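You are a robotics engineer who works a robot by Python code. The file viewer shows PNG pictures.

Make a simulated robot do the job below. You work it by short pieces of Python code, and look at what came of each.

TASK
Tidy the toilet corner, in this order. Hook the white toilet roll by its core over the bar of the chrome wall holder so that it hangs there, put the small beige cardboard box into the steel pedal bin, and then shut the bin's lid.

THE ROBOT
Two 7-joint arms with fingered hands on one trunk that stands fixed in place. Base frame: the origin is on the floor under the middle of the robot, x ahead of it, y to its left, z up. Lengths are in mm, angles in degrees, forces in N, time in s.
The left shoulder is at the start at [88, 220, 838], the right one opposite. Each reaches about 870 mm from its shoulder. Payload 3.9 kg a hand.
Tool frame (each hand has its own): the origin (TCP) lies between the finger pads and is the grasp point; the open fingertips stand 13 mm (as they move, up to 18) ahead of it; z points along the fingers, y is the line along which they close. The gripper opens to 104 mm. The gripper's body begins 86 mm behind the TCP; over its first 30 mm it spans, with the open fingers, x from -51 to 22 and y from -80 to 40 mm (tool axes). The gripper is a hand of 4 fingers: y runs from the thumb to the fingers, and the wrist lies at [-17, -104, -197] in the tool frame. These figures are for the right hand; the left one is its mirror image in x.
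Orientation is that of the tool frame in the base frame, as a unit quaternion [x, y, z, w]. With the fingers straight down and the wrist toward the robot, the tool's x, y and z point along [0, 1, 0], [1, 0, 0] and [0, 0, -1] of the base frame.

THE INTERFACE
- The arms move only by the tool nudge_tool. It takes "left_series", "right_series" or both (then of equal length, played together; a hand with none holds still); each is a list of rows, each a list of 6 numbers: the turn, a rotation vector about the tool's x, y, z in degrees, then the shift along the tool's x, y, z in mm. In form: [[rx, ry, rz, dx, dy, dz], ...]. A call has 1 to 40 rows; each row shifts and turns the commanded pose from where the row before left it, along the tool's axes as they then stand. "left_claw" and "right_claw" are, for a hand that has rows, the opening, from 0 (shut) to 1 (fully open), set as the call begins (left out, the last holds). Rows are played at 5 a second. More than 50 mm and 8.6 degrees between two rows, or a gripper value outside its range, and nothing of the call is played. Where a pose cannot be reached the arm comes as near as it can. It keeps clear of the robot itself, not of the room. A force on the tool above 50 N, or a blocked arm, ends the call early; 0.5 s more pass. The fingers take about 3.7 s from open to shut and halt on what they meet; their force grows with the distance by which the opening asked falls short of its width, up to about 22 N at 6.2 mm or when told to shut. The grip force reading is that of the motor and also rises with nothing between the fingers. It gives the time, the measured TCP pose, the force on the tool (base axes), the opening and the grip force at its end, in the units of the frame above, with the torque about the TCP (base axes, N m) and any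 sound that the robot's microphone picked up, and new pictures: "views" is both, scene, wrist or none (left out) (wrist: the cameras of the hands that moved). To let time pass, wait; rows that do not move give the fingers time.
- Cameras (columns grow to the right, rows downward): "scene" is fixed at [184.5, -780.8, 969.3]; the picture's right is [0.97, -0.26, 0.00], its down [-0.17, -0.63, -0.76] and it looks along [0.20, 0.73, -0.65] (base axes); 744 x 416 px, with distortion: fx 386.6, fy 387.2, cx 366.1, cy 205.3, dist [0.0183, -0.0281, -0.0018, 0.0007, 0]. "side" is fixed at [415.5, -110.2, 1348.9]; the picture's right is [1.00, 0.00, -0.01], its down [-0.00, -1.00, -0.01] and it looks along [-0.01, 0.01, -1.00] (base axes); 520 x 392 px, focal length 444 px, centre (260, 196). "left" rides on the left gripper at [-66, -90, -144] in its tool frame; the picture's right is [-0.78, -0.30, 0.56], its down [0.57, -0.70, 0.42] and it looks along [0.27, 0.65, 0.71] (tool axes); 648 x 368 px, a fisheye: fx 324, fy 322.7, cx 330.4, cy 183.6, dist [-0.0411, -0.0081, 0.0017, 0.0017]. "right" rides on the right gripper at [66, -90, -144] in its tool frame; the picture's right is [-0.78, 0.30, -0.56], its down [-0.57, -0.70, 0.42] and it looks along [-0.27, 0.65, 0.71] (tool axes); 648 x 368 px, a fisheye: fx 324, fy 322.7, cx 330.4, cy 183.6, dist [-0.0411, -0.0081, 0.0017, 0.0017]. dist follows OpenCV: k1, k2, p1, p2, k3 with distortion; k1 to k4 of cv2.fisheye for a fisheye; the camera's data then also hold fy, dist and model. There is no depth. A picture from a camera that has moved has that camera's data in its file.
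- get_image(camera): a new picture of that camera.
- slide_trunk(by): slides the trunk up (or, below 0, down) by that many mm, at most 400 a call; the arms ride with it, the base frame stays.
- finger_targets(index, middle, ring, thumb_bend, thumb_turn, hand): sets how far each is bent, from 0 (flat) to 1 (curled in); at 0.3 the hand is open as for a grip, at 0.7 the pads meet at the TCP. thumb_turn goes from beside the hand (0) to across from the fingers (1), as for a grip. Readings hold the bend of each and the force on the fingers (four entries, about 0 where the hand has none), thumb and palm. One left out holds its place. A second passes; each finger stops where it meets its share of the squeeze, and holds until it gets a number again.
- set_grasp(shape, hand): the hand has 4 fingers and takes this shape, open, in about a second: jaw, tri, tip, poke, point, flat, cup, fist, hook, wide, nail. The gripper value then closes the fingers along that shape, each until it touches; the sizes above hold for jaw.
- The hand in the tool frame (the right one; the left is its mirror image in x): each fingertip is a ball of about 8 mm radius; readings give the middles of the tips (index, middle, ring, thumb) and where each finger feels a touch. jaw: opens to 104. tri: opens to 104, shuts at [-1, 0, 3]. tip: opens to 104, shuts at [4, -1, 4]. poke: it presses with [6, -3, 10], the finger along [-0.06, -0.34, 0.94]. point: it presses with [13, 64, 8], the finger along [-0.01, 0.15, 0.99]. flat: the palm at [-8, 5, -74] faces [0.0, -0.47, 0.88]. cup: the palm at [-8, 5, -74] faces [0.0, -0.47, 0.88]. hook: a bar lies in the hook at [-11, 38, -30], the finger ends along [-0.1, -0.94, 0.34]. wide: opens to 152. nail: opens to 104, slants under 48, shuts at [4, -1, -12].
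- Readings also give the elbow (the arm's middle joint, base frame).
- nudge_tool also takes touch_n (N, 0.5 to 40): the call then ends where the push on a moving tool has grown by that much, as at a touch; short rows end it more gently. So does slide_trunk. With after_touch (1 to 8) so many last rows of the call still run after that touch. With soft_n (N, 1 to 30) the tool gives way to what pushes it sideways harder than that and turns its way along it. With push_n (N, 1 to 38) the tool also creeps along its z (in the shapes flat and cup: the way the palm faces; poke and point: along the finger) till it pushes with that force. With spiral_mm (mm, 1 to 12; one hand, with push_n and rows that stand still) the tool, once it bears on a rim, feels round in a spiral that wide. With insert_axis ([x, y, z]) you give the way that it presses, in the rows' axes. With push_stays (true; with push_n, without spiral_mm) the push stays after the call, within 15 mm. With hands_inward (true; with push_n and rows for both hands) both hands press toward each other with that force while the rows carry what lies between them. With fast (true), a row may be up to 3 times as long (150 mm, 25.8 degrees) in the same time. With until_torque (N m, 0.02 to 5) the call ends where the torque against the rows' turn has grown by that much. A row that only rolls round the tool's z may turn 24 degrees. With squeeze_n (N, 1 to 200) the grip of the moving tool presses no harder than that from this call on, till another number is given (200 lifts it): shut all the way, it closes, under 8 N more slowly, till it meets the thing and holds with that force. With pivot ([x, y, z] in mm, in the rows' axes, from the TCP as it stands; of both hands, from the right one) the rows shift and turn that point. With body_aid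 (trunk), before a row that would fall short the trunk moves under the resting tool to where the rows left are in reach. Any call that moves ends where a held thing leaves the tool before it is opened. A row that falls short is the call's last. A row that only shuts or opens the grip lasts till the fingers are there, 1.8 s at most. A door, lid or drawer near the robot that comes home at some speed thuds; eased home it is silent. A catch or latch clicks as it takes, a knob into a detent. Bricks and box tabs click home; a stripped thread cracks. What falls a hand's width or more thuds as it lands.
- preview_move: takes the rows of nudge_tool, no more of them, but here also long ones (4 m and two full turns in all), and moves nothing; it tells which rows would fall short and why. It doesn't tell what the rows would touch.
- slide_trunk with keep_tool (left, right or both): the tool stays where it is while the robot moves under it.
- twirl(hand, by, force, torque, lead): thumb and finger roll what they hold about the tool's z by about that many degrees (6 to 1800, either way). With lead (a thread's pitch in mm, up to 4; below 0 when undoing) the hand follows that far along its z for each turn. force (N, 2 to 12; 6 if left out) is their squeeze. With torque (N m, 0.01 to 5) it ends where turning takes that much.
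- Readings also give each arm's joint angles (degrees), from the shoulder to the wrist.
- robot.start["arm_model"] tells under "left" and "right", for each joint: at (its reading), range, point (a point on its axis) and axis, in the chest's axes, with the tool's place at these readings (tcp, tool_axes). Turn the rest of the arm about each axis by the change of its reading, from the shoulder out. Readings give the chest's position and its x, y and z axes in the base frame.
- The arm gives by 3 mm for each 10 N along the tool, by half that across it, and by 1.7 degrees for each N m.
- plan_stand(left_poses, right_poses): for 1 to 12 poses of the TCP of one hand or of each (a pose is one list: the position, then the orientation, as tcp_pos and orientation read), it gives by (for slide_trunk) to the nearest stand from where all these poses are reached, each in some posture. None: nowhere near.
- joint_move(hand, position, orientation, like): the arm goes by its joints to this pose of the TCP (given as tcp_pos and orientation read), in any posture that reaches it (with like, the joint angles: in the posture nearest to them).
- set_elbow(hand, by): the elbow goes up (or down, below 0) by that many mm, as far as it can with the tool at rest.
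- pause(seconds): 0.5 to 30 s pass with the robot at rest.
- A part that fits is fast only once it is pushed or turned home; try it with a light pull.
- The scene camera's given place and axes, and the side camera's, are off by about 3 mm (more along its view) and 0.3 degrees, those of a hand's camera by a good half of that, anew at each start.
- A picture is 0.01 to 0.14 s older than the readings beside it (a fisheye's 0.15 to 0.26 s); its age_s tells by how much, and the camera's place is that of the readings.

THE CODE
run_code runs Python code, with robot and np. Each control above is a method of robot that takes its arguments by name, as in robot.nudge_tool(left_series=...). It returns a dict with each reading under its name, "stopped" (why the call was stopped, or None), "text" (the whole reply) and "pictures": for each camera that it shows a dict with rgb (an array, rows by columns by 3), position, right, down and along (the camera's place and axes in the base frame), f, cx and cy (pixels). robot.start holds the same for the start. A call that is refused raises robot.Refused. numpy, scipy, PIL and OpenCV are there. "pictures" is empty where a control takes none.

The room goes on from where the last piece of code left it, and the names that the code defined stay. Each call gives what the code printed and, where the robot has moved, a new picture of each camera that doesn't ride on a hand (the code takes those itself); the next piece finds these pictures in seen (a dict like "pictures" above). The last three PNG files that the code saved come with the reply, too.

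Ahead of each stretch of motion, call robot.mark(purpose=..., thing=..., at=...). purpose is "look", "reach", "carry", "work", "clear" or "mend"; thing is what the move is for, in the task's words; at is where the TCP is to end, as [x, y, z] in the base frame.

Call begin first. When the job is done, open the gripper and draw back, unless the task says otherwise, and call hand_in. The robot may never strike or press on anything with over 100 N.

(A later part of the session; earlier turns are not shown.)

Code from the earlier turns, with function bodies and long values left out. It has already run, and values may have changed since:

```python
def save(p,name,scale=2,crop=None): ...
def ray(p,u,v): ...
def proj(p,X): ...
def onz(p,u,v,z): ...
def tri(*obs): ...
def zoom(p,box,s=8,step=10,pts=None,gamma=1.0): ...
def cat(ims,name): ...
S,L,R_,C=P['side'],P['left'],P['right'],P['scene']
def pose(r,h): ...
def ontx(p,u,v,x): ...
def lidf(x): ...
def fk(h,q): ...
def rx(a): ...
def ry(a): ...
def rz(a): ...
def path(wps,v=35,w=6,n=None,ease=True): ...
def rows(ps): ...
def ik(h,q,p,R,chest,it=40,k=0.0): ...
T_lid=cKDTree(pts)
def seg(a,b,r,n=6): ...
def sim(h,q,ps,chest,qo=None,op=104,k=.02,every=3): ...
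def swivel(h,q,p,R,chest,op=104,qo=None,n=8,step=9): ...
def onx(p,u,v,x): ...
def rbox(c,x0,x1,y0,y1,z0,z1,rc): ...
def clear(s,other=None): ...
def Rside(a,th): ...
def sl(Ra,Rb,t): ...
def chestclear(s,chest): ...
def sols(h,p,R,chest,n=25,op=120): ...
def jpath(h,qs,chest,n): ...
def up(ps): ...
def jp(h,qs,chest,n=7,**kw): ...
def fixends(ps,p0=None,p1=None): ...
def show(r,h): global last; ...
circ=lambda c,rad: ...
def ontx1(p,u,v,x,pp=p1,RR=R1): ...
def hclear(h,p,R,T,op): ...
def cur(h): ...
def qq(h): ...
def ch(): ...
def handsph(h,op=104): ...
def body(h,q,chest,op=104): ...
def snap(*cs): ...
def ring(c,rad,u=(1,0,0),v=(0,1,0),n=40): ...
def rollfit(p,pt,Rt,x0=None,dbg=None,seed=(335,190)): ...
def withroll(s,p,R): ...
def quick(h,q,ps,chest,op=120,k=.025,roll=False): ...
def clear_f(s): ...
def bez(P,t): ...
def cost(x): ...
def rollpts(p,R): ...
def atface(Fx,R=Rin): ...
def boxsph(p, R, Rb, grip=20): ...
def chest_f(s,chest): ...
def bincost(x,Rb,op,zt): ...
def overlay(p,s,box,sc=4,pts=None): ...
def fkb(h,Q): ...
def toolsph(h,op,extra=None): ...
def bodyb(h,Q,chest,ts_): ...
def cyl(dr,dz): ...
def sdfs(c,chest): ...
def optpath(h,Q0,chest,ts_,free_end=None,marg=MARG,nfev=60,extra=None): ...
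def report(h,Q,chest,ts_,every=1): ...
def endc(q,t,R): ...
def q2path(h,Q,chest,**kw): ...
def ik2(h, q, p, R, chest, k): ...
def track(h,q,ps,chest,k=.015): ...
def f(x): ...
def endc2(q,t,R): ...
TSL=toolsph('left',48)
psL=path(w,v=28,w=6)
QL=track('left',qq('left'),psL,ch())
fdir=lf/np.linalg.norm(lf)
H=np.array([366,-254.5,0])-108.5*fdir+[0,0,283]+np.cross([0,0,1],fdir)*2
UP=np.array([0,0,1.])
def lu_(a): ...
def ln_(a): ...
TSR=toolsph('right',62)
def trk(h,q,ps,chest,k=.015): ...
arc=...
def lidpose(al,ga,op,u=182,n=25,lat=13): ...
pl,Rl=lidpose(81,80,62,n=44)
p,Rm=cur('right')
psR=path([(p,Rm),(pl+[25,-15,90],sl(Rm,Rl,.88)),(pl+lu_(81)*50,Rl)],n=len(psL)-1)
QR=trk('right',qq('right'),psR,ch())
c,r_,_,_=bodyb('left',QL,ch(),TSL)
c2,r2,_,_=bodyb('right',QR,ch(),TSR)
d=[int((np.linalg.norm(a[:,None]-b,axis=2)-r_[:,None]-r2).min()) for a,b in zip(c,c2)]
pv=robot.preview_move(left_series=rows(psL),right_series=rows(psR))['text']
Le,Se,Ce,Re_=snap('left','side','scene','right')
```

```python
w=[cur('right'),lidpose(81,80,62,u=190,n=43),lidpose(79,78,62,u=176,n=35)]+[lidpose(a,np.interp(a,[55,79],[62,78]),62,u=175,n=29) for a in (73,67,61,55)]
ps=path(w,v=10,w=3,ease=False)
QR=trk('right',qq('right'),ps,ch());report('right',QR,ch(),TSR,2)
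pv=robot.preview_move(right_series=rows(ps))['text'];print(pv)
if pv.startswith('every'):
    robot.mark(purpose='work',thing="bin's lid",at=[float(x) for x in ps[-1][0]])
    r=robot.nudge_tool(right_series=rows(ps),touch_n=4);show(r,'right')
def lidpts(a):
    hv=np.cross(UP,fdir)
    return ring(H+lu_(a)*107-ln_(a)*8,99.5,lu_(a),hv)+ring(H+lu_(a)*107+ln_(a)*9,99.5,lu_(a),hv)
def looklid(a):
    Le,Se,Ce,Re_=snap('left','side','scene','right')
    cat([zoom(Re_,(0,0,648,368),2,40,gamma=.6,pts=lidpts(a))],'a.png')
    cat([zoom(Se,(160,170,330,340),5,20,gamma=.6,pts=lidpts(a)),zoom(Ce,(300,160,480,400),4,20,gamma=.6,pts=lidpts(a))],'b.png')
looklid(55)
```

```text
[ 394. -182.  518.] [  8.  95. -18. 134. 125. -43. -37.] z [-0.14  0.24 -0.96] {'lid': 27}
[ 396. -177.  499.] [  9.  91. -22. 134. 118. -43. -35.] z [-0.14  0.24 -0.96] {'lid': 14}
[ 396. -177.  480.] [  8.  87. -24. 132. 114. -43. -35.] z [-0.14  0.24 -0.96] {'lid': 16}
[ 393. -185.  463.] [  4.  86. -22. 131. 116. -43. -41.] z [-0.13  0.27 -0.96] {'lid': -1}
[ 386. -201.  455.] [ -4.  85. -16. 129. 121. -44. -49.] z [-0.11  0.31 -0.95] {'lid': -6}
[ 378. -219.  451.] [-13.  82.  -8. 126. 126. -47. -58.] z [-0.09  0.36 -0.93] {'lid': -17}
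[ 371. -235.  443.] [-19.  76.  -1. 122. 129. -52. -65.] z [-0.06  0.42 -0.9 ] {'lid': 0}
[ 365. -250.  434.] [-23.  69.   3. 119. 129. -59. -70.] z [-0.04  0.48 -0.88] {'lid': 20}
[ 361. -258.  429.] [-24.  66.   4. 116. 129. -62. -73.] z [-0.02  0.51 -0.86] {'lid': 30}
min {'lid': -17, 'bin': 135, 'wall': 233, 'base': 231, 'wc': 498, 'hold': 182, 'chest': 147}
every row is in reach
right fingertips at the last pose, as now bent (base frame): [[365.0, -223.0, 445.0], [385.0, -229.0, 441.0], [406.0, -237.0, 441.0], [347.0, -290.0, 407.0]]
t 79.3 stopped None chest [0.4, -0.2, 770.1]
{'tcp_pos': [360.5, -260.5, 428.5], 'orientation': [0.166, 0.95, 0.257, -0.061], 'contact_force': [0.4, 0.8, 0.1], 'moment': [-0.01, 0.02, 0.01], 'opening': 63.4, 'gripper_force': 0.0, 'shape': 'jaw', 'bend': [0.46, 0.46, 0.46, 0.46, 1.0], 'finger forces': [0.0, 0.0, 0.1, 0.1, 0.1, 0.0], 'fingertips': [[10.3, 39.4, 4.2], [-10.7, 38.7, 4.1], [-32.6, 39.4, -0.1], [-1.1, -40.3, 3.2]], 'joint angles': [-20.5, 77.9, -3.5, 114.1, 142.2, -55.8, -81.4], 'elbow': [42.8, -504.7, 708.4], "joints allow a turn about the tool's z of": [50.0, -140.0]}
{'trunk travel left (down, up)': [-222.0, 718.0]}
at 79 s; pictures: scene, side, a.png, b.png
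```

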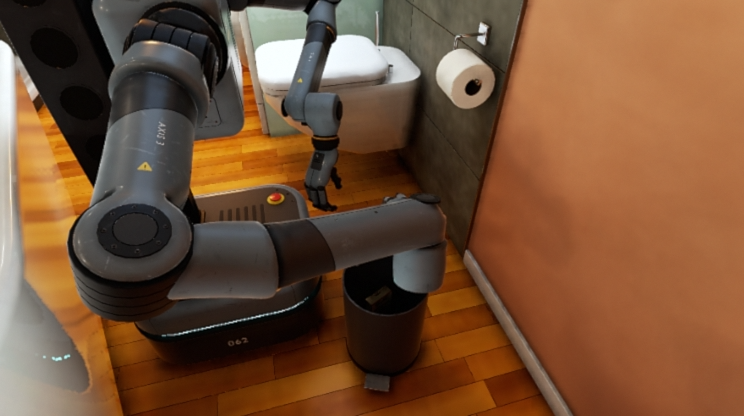

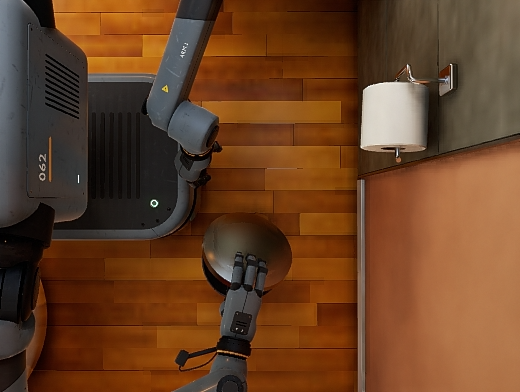

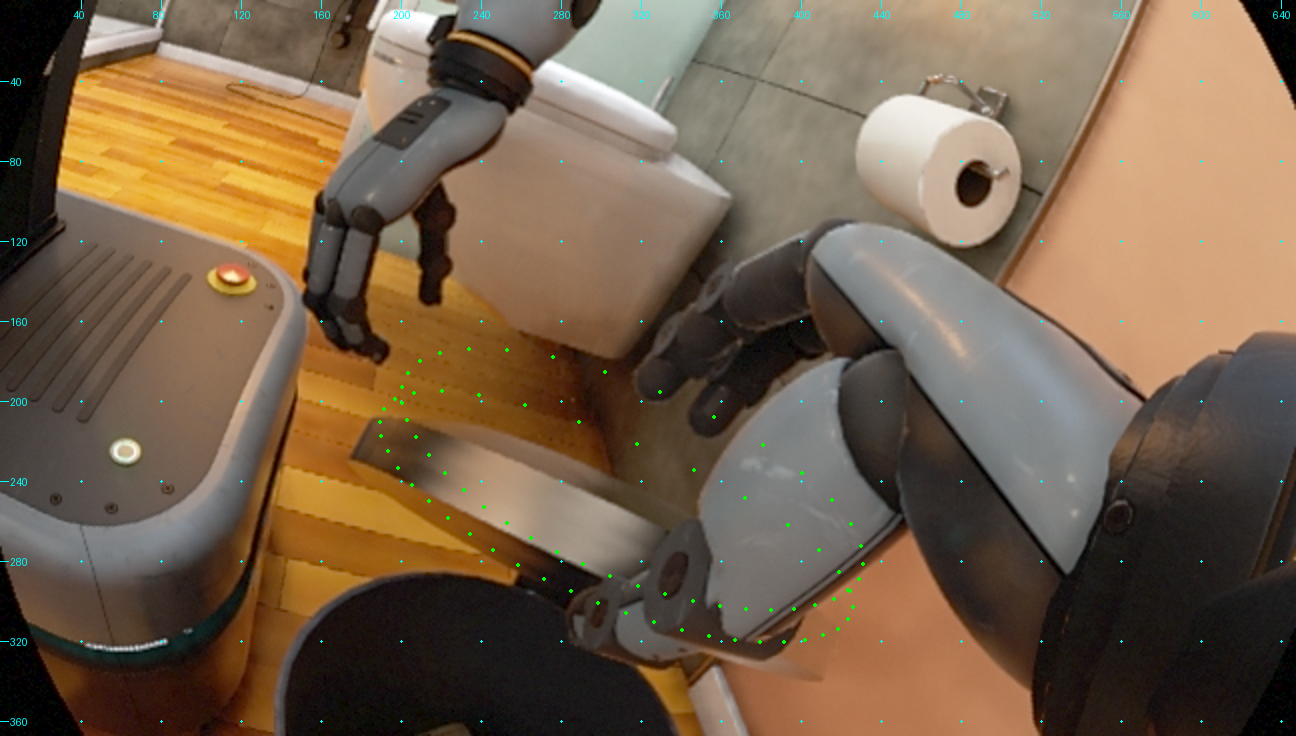

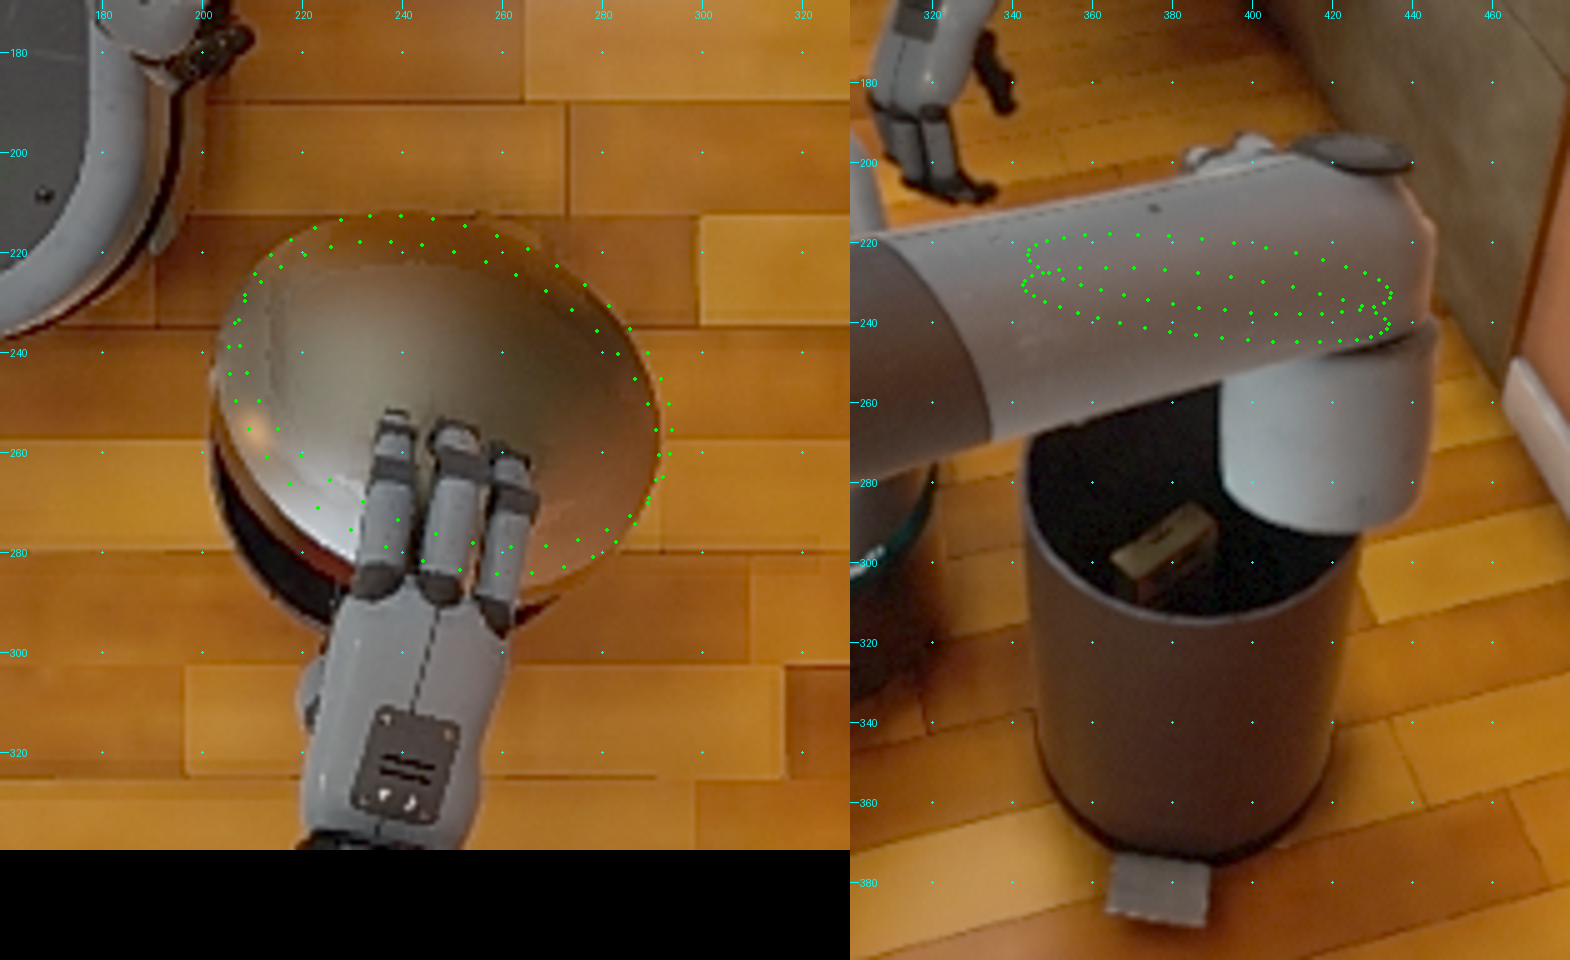

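```python
r=robot.pause(seconds=.5);show(r,'right')
p,Rm=cur('right')
def lidco(X,a):d=X-H;return np.round([d@lu_(a),d@ln_(a),d@np.cross(UP,fdir)],1)
for t in r['right_fingertips']:print(lidco(p+Rm@t,44))
looklid(44)
```

```text
t 79.8 stopped None chest [0.4, -0.2, 770.0]
{'tcp_pos': [360.4, -260.1, 428.6], 'orientation': [0.165, 0.95, 0.257, -0.063], 'contact_force': [0.2, 0.4, -0.4], 'mean force': [-0.05, -0.33, -0.35], 'moment': [-0.02, 0.01, 0.01], 'opening': 63.3, 'gripper_force': 0.0, 'shape': 'jaw', 'bend': [0.46, 0.46, 0.46, 0.46, 1.0], 'finger forces': [0.0, 0.0, 0.1, 0.0, 0.3, 0.0], 'fingertips': [[10.3, 39.4, 4.2], [-10.7, 38.7, 4.1], [-32.6, 39.4, -0.1], [-1.1, -40.3, 3.2]], 'joint angles': [-20.4, 78.0, -3.5, 114.2, 142.2, -55.7, -81.3], 'elbow': [39.6, -505.3, 707.6]}
{'trunk travel left (down, up)': [-222.0, 718.0]}
[170.7  61.1 -16.2]
[166.3  59.1   4.3]
[165.   59.5  26.5]
[193.8 -15.1  -4.3]
at 80 s; pictures: scene, side, a.png, b.png
```

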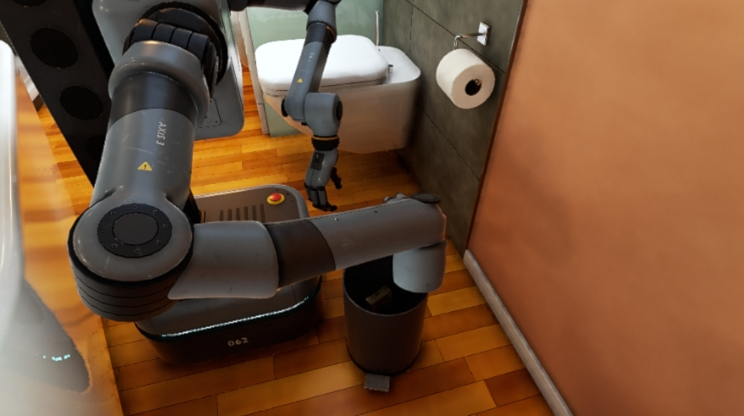

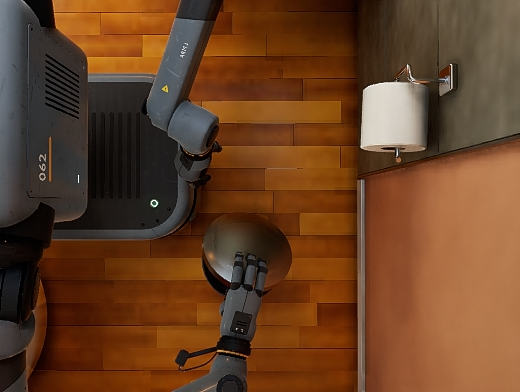

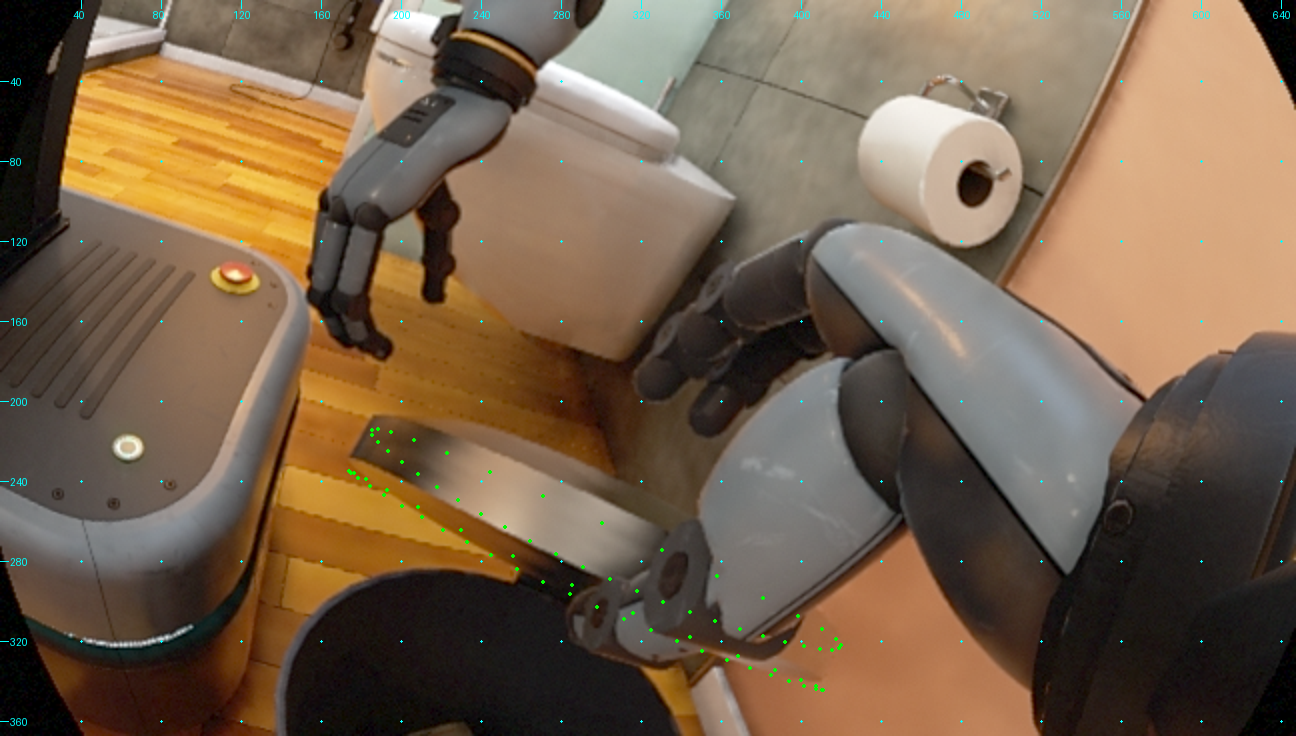

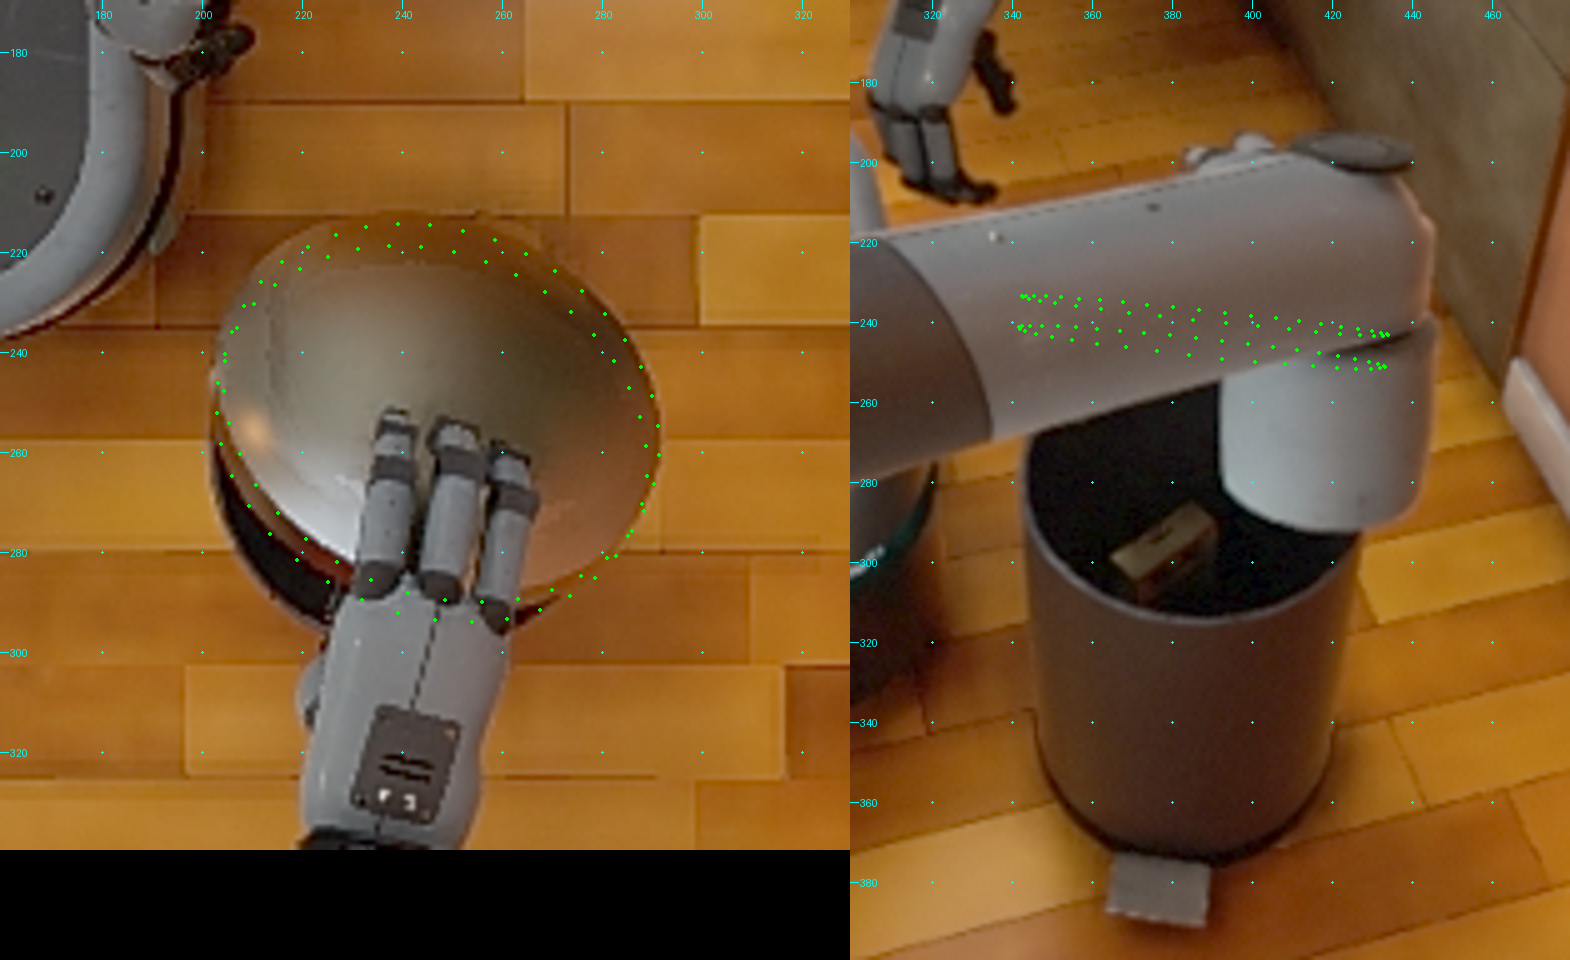

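```python
tt=np.array([-.5,-40.3,3]);hv=np.cross(UP,fdir)
def thumbpose(f,z,ga,lat=13):
    y=ln_(ga);zz=-lu_(ga);R=np.array([np.cross(y,zz),y,zz]).T@ry(lat)
    return H+fdir*f+UP*(z-H[2])-hv*3-R@tt,R
T0=p+Rm@tt-H;f0,z0=T0@fdir,T0[2];r0=np.hypot(f0,z0);a0=np.degrees(np.arctan2(z0,f0));print(f0,z0,r0,a0)
def build(gend):
    w=[cur('right')]
    for a in (31,22,13,5):
        rr=np.interp(a,[5,31],[188,190]);w.append(thumbpose(rr*np.cos(np.radians(a)),H[2]+rr*np.sin(np.radians(a)),np.interp(a,[5,a0],[gend,62]),np.interp(a,[5,a0],[5,13])))
    w2=[w[-1]]+[thumbpose(f,z,gend,5) for f,z in ((193,292),(201,290),(210,289.5),(218,285.5),(225,279))]
    return path(w,v=9,w=2.5,ease=False)+path(w2,v=3.5,ease=False)[1:]
for gend in (35,):
    ps=build(gend);QR=trk('right',qq('right'),ps,ch());report('right',QR,ch(),TSR,2)
    print(len(ps),robot.preview_move(right_series=rows(ps))['text'])
    print([(fk('right',q)[2][3]+ch()).round() for q in QR[::8]])
```

```text
150.07051152705338 124.0724384166731 194.7180741601832 39.58261355481372
[ 360. -260.  429.] [-21.  76.  -2. 114. 140. -57. -80.] z [-0.03  0.51 -0.86] {'lid': 32}
[ 358. -269.  415.] [-23.  67.   1. 111. 137. -62. -83.] z [ 0.02  0.56 -0.83] {'lid': 45}
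[ 355. -278.  401.] [-24.  60.   4. 107. 135. -68. -87.] z [ 0.06  0.61 -0.79] {'lid': 58}
[ 351. -287.  388.] [-24.  52.   6. 102. 133. -74. -90.] z [ 0.11  0.65 -0.75] {}
[ 347. -295.  373.] [-23.  46.   8.  97. 132. -80. -94.] z [ 0.15  0.69 -0.71] {'bin': 63}
[ 345. -301.  358.] [-21.  41.  10.  90. 131. -85. -98.] z [ 0.19  0.73 -0.66] {'bin': 45}
[ 343. -305.  342.] [ -18.   36.   12.   83.  130.  -91. -102.] z [ 0.23  0.77 -0.6 ] {'bin': 28}
[ 341. -309.  331.] [ -16.   34.   13.   79.  129.  -94. -104.] z [ 0.24  0.78 -0.57] {'bin': 16}
[ 339. -313.  326.] [ -16.   33.   14.   77.  128.  -96. -104.] z [ 0.24  0.78 -0.57] {'bin': 9}
[ 336. -320.  325.] [ -15.   33.   16.   76.  127.  -97. -104.] z [ 0.24  0.78 -0.57] {'bin': 6}
[ 334. -326.  325.] [ -15.   33.   16.   75.  127.  -98. -104.] z [ 0.24  0.78 -0.57] {'bin': 5}
[ 331. -332.  323.] [ -15.   33.   17.   73.  127. -100. -105.] z [ 0.24  0.78 -0.57] {'bin': 6}
[ 329. -337.  319.] [ -14.   33.   17.   71.  126. -101. -106.] z [ 0.24  0.78 -0.57] {'bin': 7}
[ 327. -342.  314.] [ -13.   33.   17.   69.  126. -102. -107.] z [ 0.24  0.78 -0.57] {'bin': 10}
min {'lid': 32, 'bin': 5, 'wall': 275, 'base': 189, 'wc': 586, 'hold': 289, 'chest': 101}
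27 every row is in reach
right fingertips at the last pose, as now bent (base frame): [[328.0, -314.0, 343.0], [348.0, -321.0, 342.0], [368.0, -331.0, 344.0], [320.0, -360.0, 278.0]]
[array([  36., -503.,  700.]), array([  -7., -432.,  582.]), array([  18., -386.,  535.]), array([  26., -387.,  534.])]
at 80 s; pictures: scene, side
```

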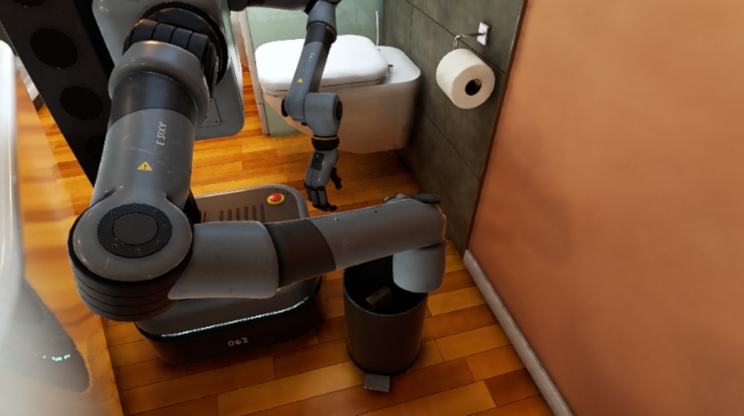

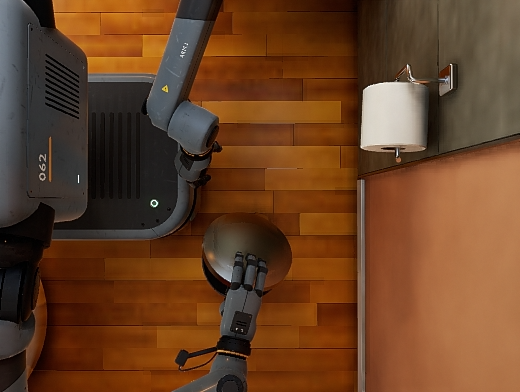

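```python
robot.mark(purpose='work',thing="bin's lid",at=[float(x) for x in ps[-1][0]])
r=robot.nudge_tool(right_series=rows(ps));show(r,'right')
looklid(0)
```

```text
t 85.5 stopped None chest [0.2, 0.9, 768.8]
{'tcp_pos': [327.5, -341.5, 312.5], 'orientation': [0.163, 0.871, 0.459, 0.059], 'contact_force': [0.2, -0.5, 0.2], 'moment': [0.02, 0.0, -0.01], 'opening': 64.1, 'gripper_force': 0.1, 'shape': 'jaw', 'bend': [0.46, 0.46, 0.46, 0.45, 0.99], 'finger forces': [0.1, 0.0, 0.0, 0.0, 0.1, 0.0], 'fingertips': [[10.3, 39.4, 4.2], [-10.7, 38.7, 4.1], [-32.6, 39.4, -0.1], [0.0, -39.8, 3.3]], 'joint angles': [-13.7, 44.4, 2.4, 67.3, 141.5, -94.4, -113.9], 'elbow': [36.0, -427.0, 562.0], "joints allow a turn about the tool's z of": [120.0, -80.0]}
{'trunk travel left (down, up)': [-222.0, 718.0], 'heard': 'thud'}
at 85 s; pictures: scene, side, a.png, b.png
```

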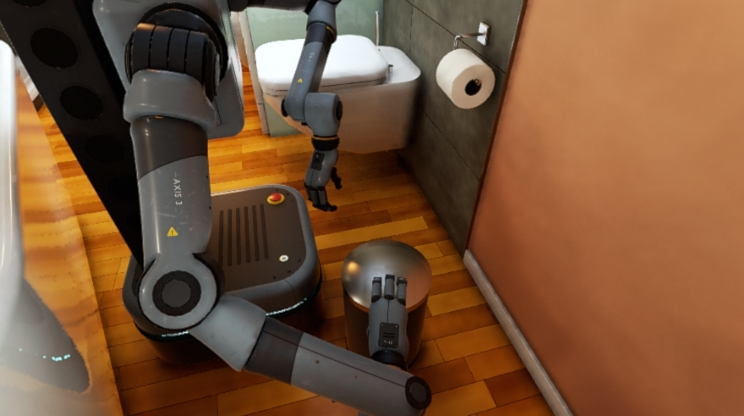

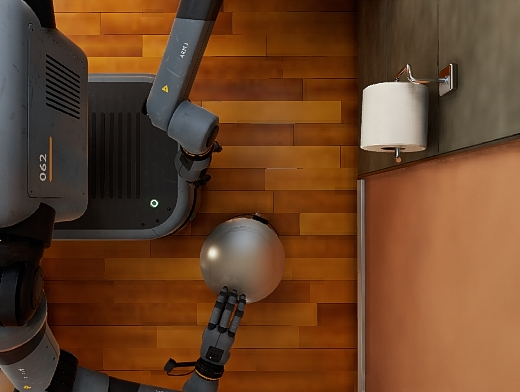

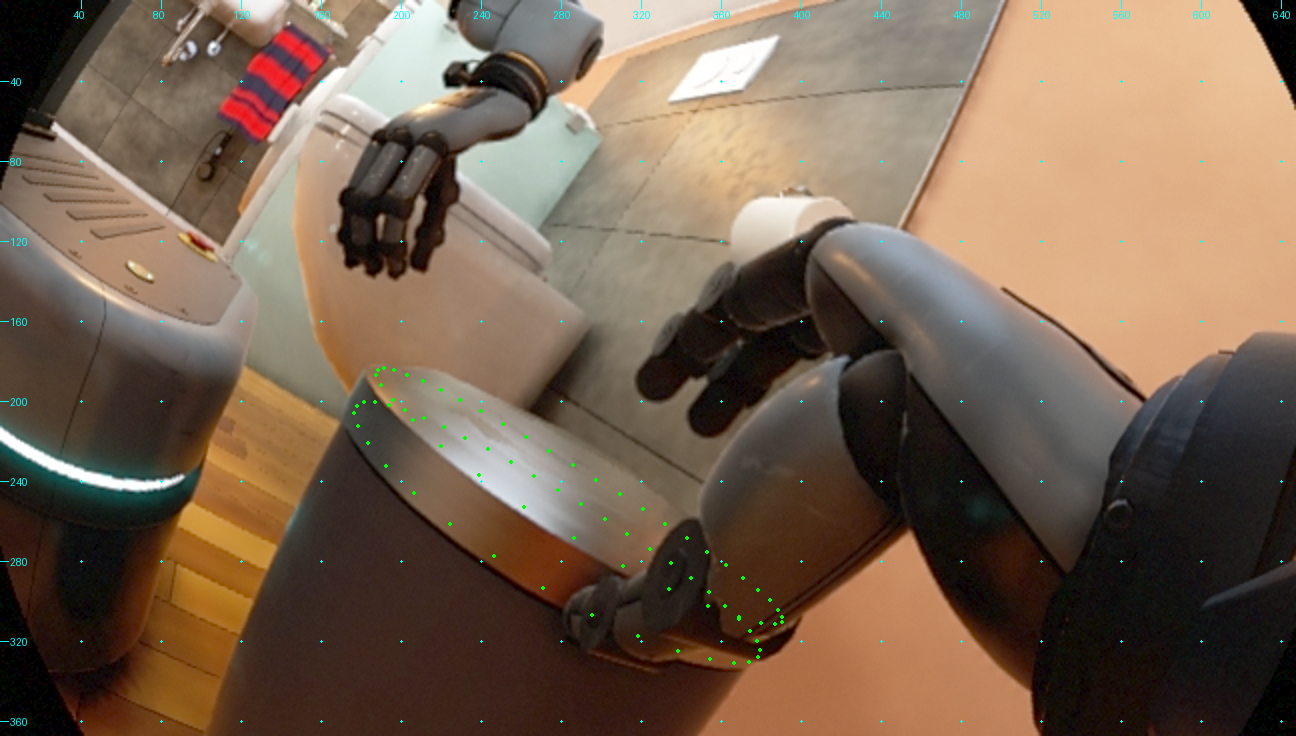

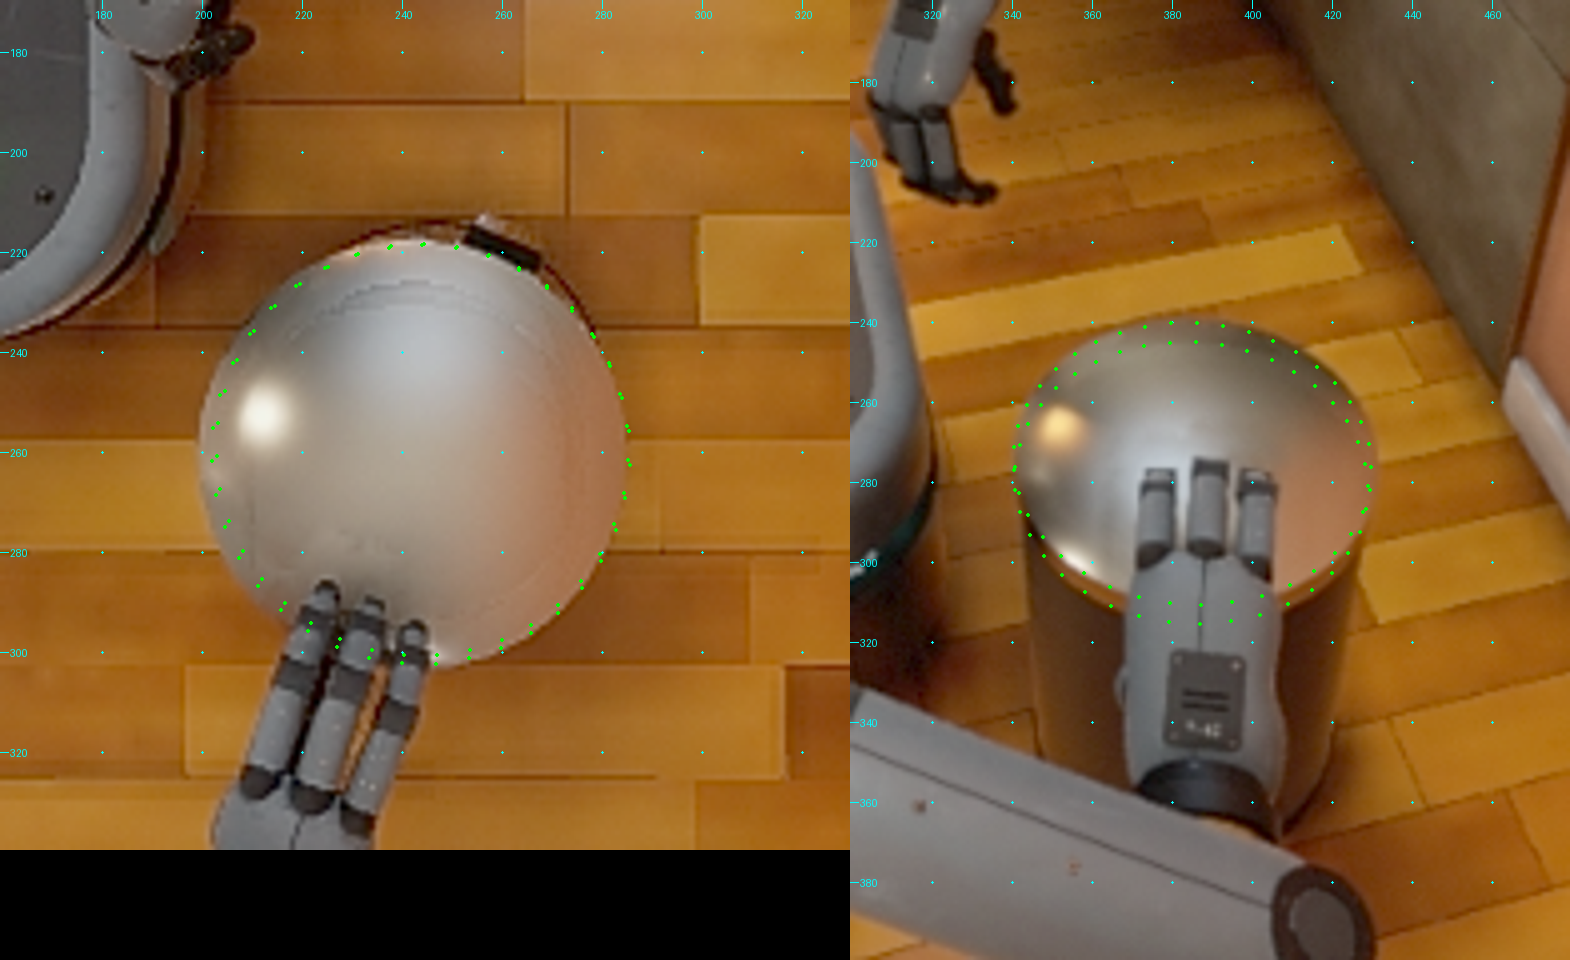

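```python
ps=path([cur('right'),thumbpose(243,315,42,6),thumbpose(255,430,62,10)],v=25,w=5)
QR=trk('right',qq('right'),ps,ch());report('right',QR,ch(),toolsph('right',104),3)
pv=robot.preview_move(right_series=rows(ps))['text'];print(pv)
if pv.startswith('every'):
    robot.mark(purpose='clear',thing="bin's lid",at=[float(x) for x in ps[-1][0]])
    r=robot.nudge_tool(right_series=rows(ps),right_claw=1);show(r,'right')
Le,Se,Ce,Re_=snap('left','side','scene','right')
cat([zoom(Re_,(0,0,648,368),2,40,gamma=.6)],'a.png')
cat([zoom(C,(300,200,480,410),4,20,gamma=.6),zoom(Ce,(300,200,480,410),4,20,gamma=.6)],'b.png')
cat([zoom(Ce,(420,10,520,120),7,20,gamma=.8),zoom(Se,(340,50,470,180),6,20,gamma=.8)],'c.png')
```

```text
[ 328. -342.  313.] [ -14.   43.    4.   67.  139.  -95. -113.] z [ 0.25  0.78 -0.57] {'bin': 20}
[ 320. -358.  359.] [ -23.   47.   12.   86.  135.  -89. -101.] z [ 0.18  0.7  -0.7 ] {'bin': 59}
[ 319. -360.  421.] [-31.  53.  21. 104. 130. -83. -85.] z [ 0.08  0.57 -0.82] {}
[ 320. -357.  452.] [-34.  55.  26. 111. 127. -82. -76.] z [ 0.02  0.49 -0.87] {}
min {'lid': 115, 'bin': 20, 'wall': 311, 'base': 197, 'wc': 665, 'hold': 365, 'chest': 119}
every row is in reach
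right fingertips at the last pose, as now bent (base frame): [[324.0, -320.0, 469.0], [344.0, -327.0, 465.0], [365.0, -335.0, 466.0], [306.0, -388.0, 431.0]]
t 87.5 stopped None chest [-0.6, 0.9, 769.3]
{'tcp_pos': [320.2, -357.7, 452.2], 'orientation': [0.176, 0.95, 0.254, -0.034], 'contact_force': [0.6, 0.1, -0.1], 'moment': [-0.02, -0.01, 0.03], 'opening': 94.7, 'gripper_force': 0.0, 'shape': 'jaw', 'bend': [0.31, 0.3, 0.3, 0.34, 0.98], 'finger forces': [0.0, 0.0, 0.1, 0.1, 0.0, 0.1], 'fingertips': [[12.2, 59.3, 2.4], [-11.6, 59.6, 3.0], [-35.9, 59.1, 0.6], [0.1, -59.9, 1.0]], 'joint angles': [-38.8, 68.8, 21.5, 109.4, 139.4, -72.8, -84.5], 'elbow': [-27.3, -489.1, 698.1], "joints allow a turn about the tool's z of": [90.0, -120.0]}
{'trunk travel left (down, up)': [-222.0, 718.0]}
at 89 s; pictures: scene, side, a.png, b.png, c.png
```

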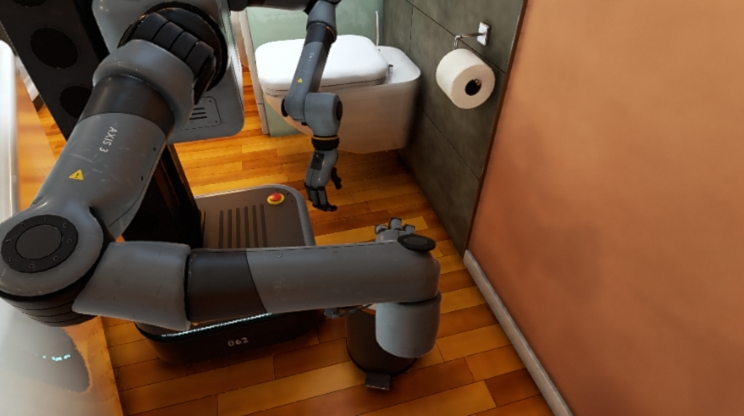

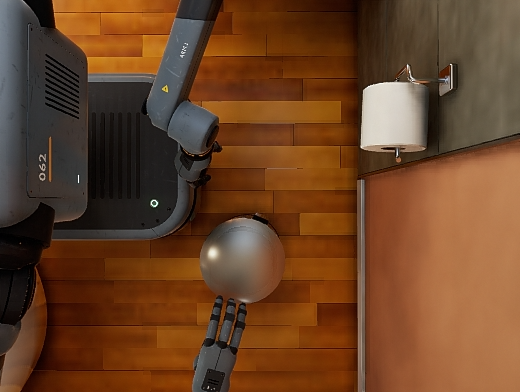

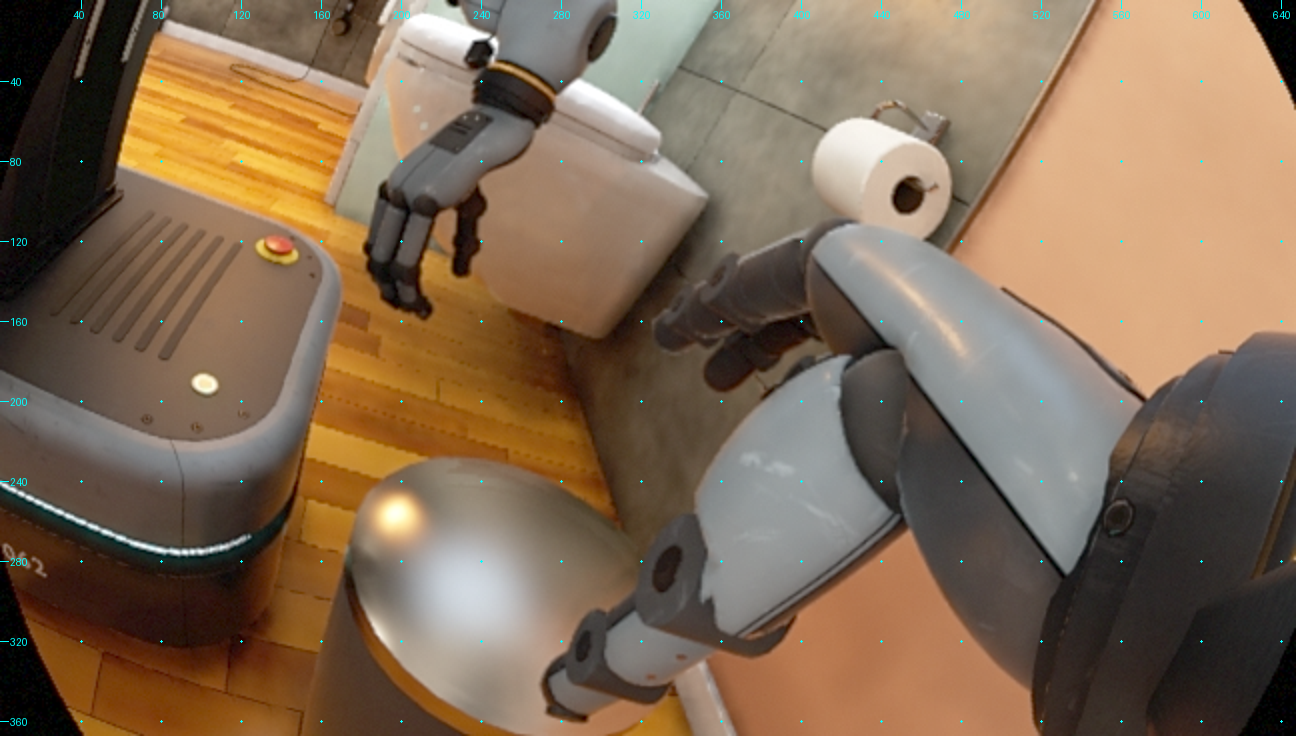

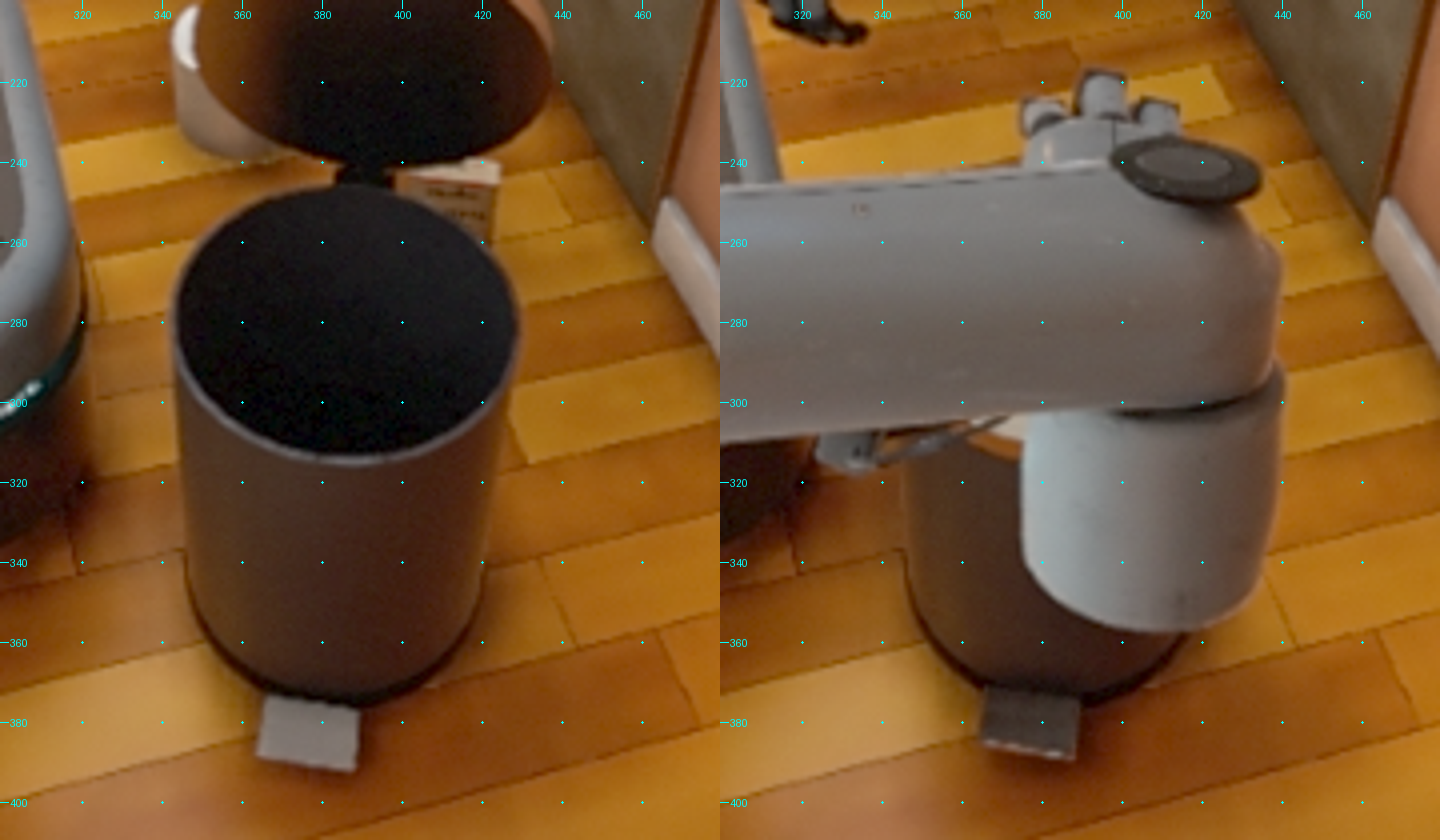

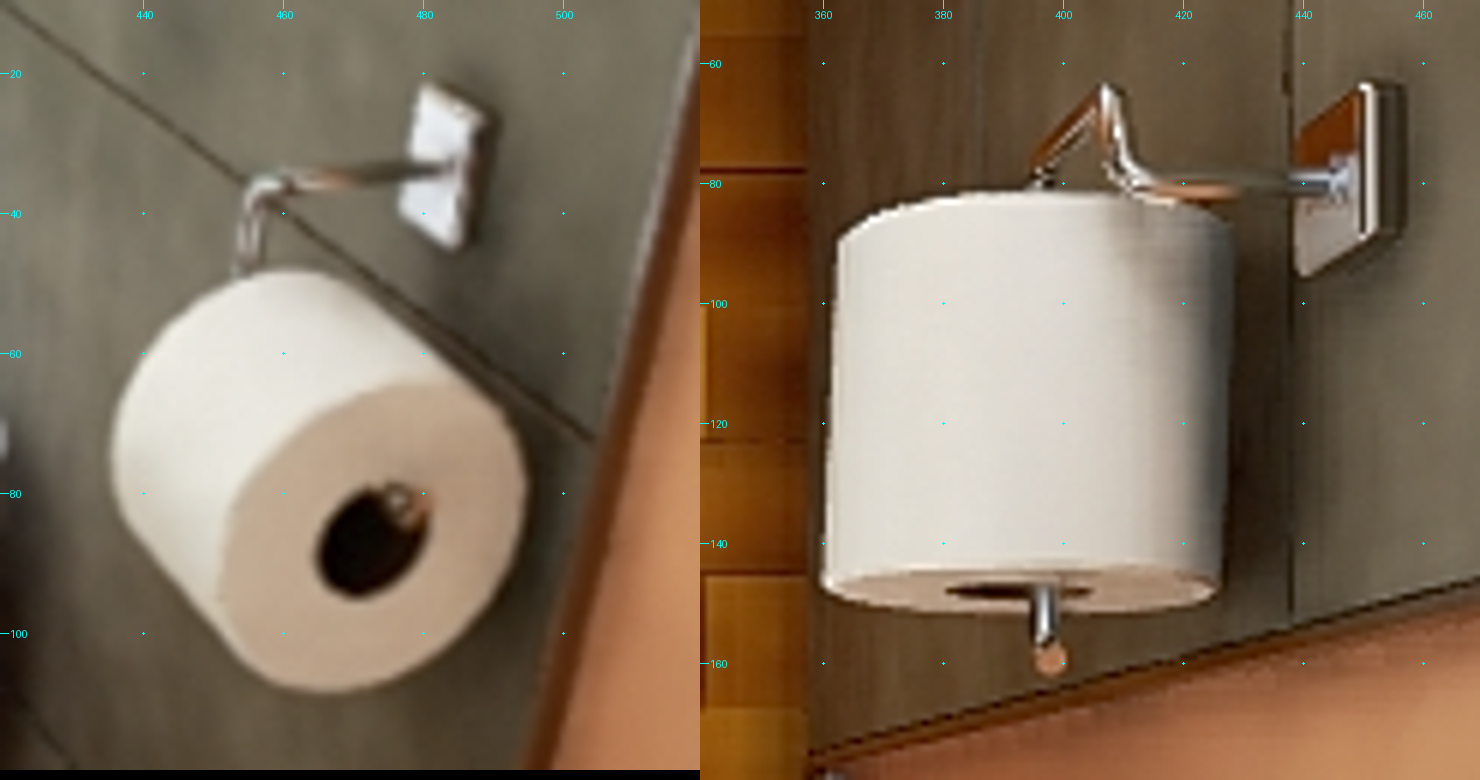

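Request:
hand_in()

```text
Handed in.
```

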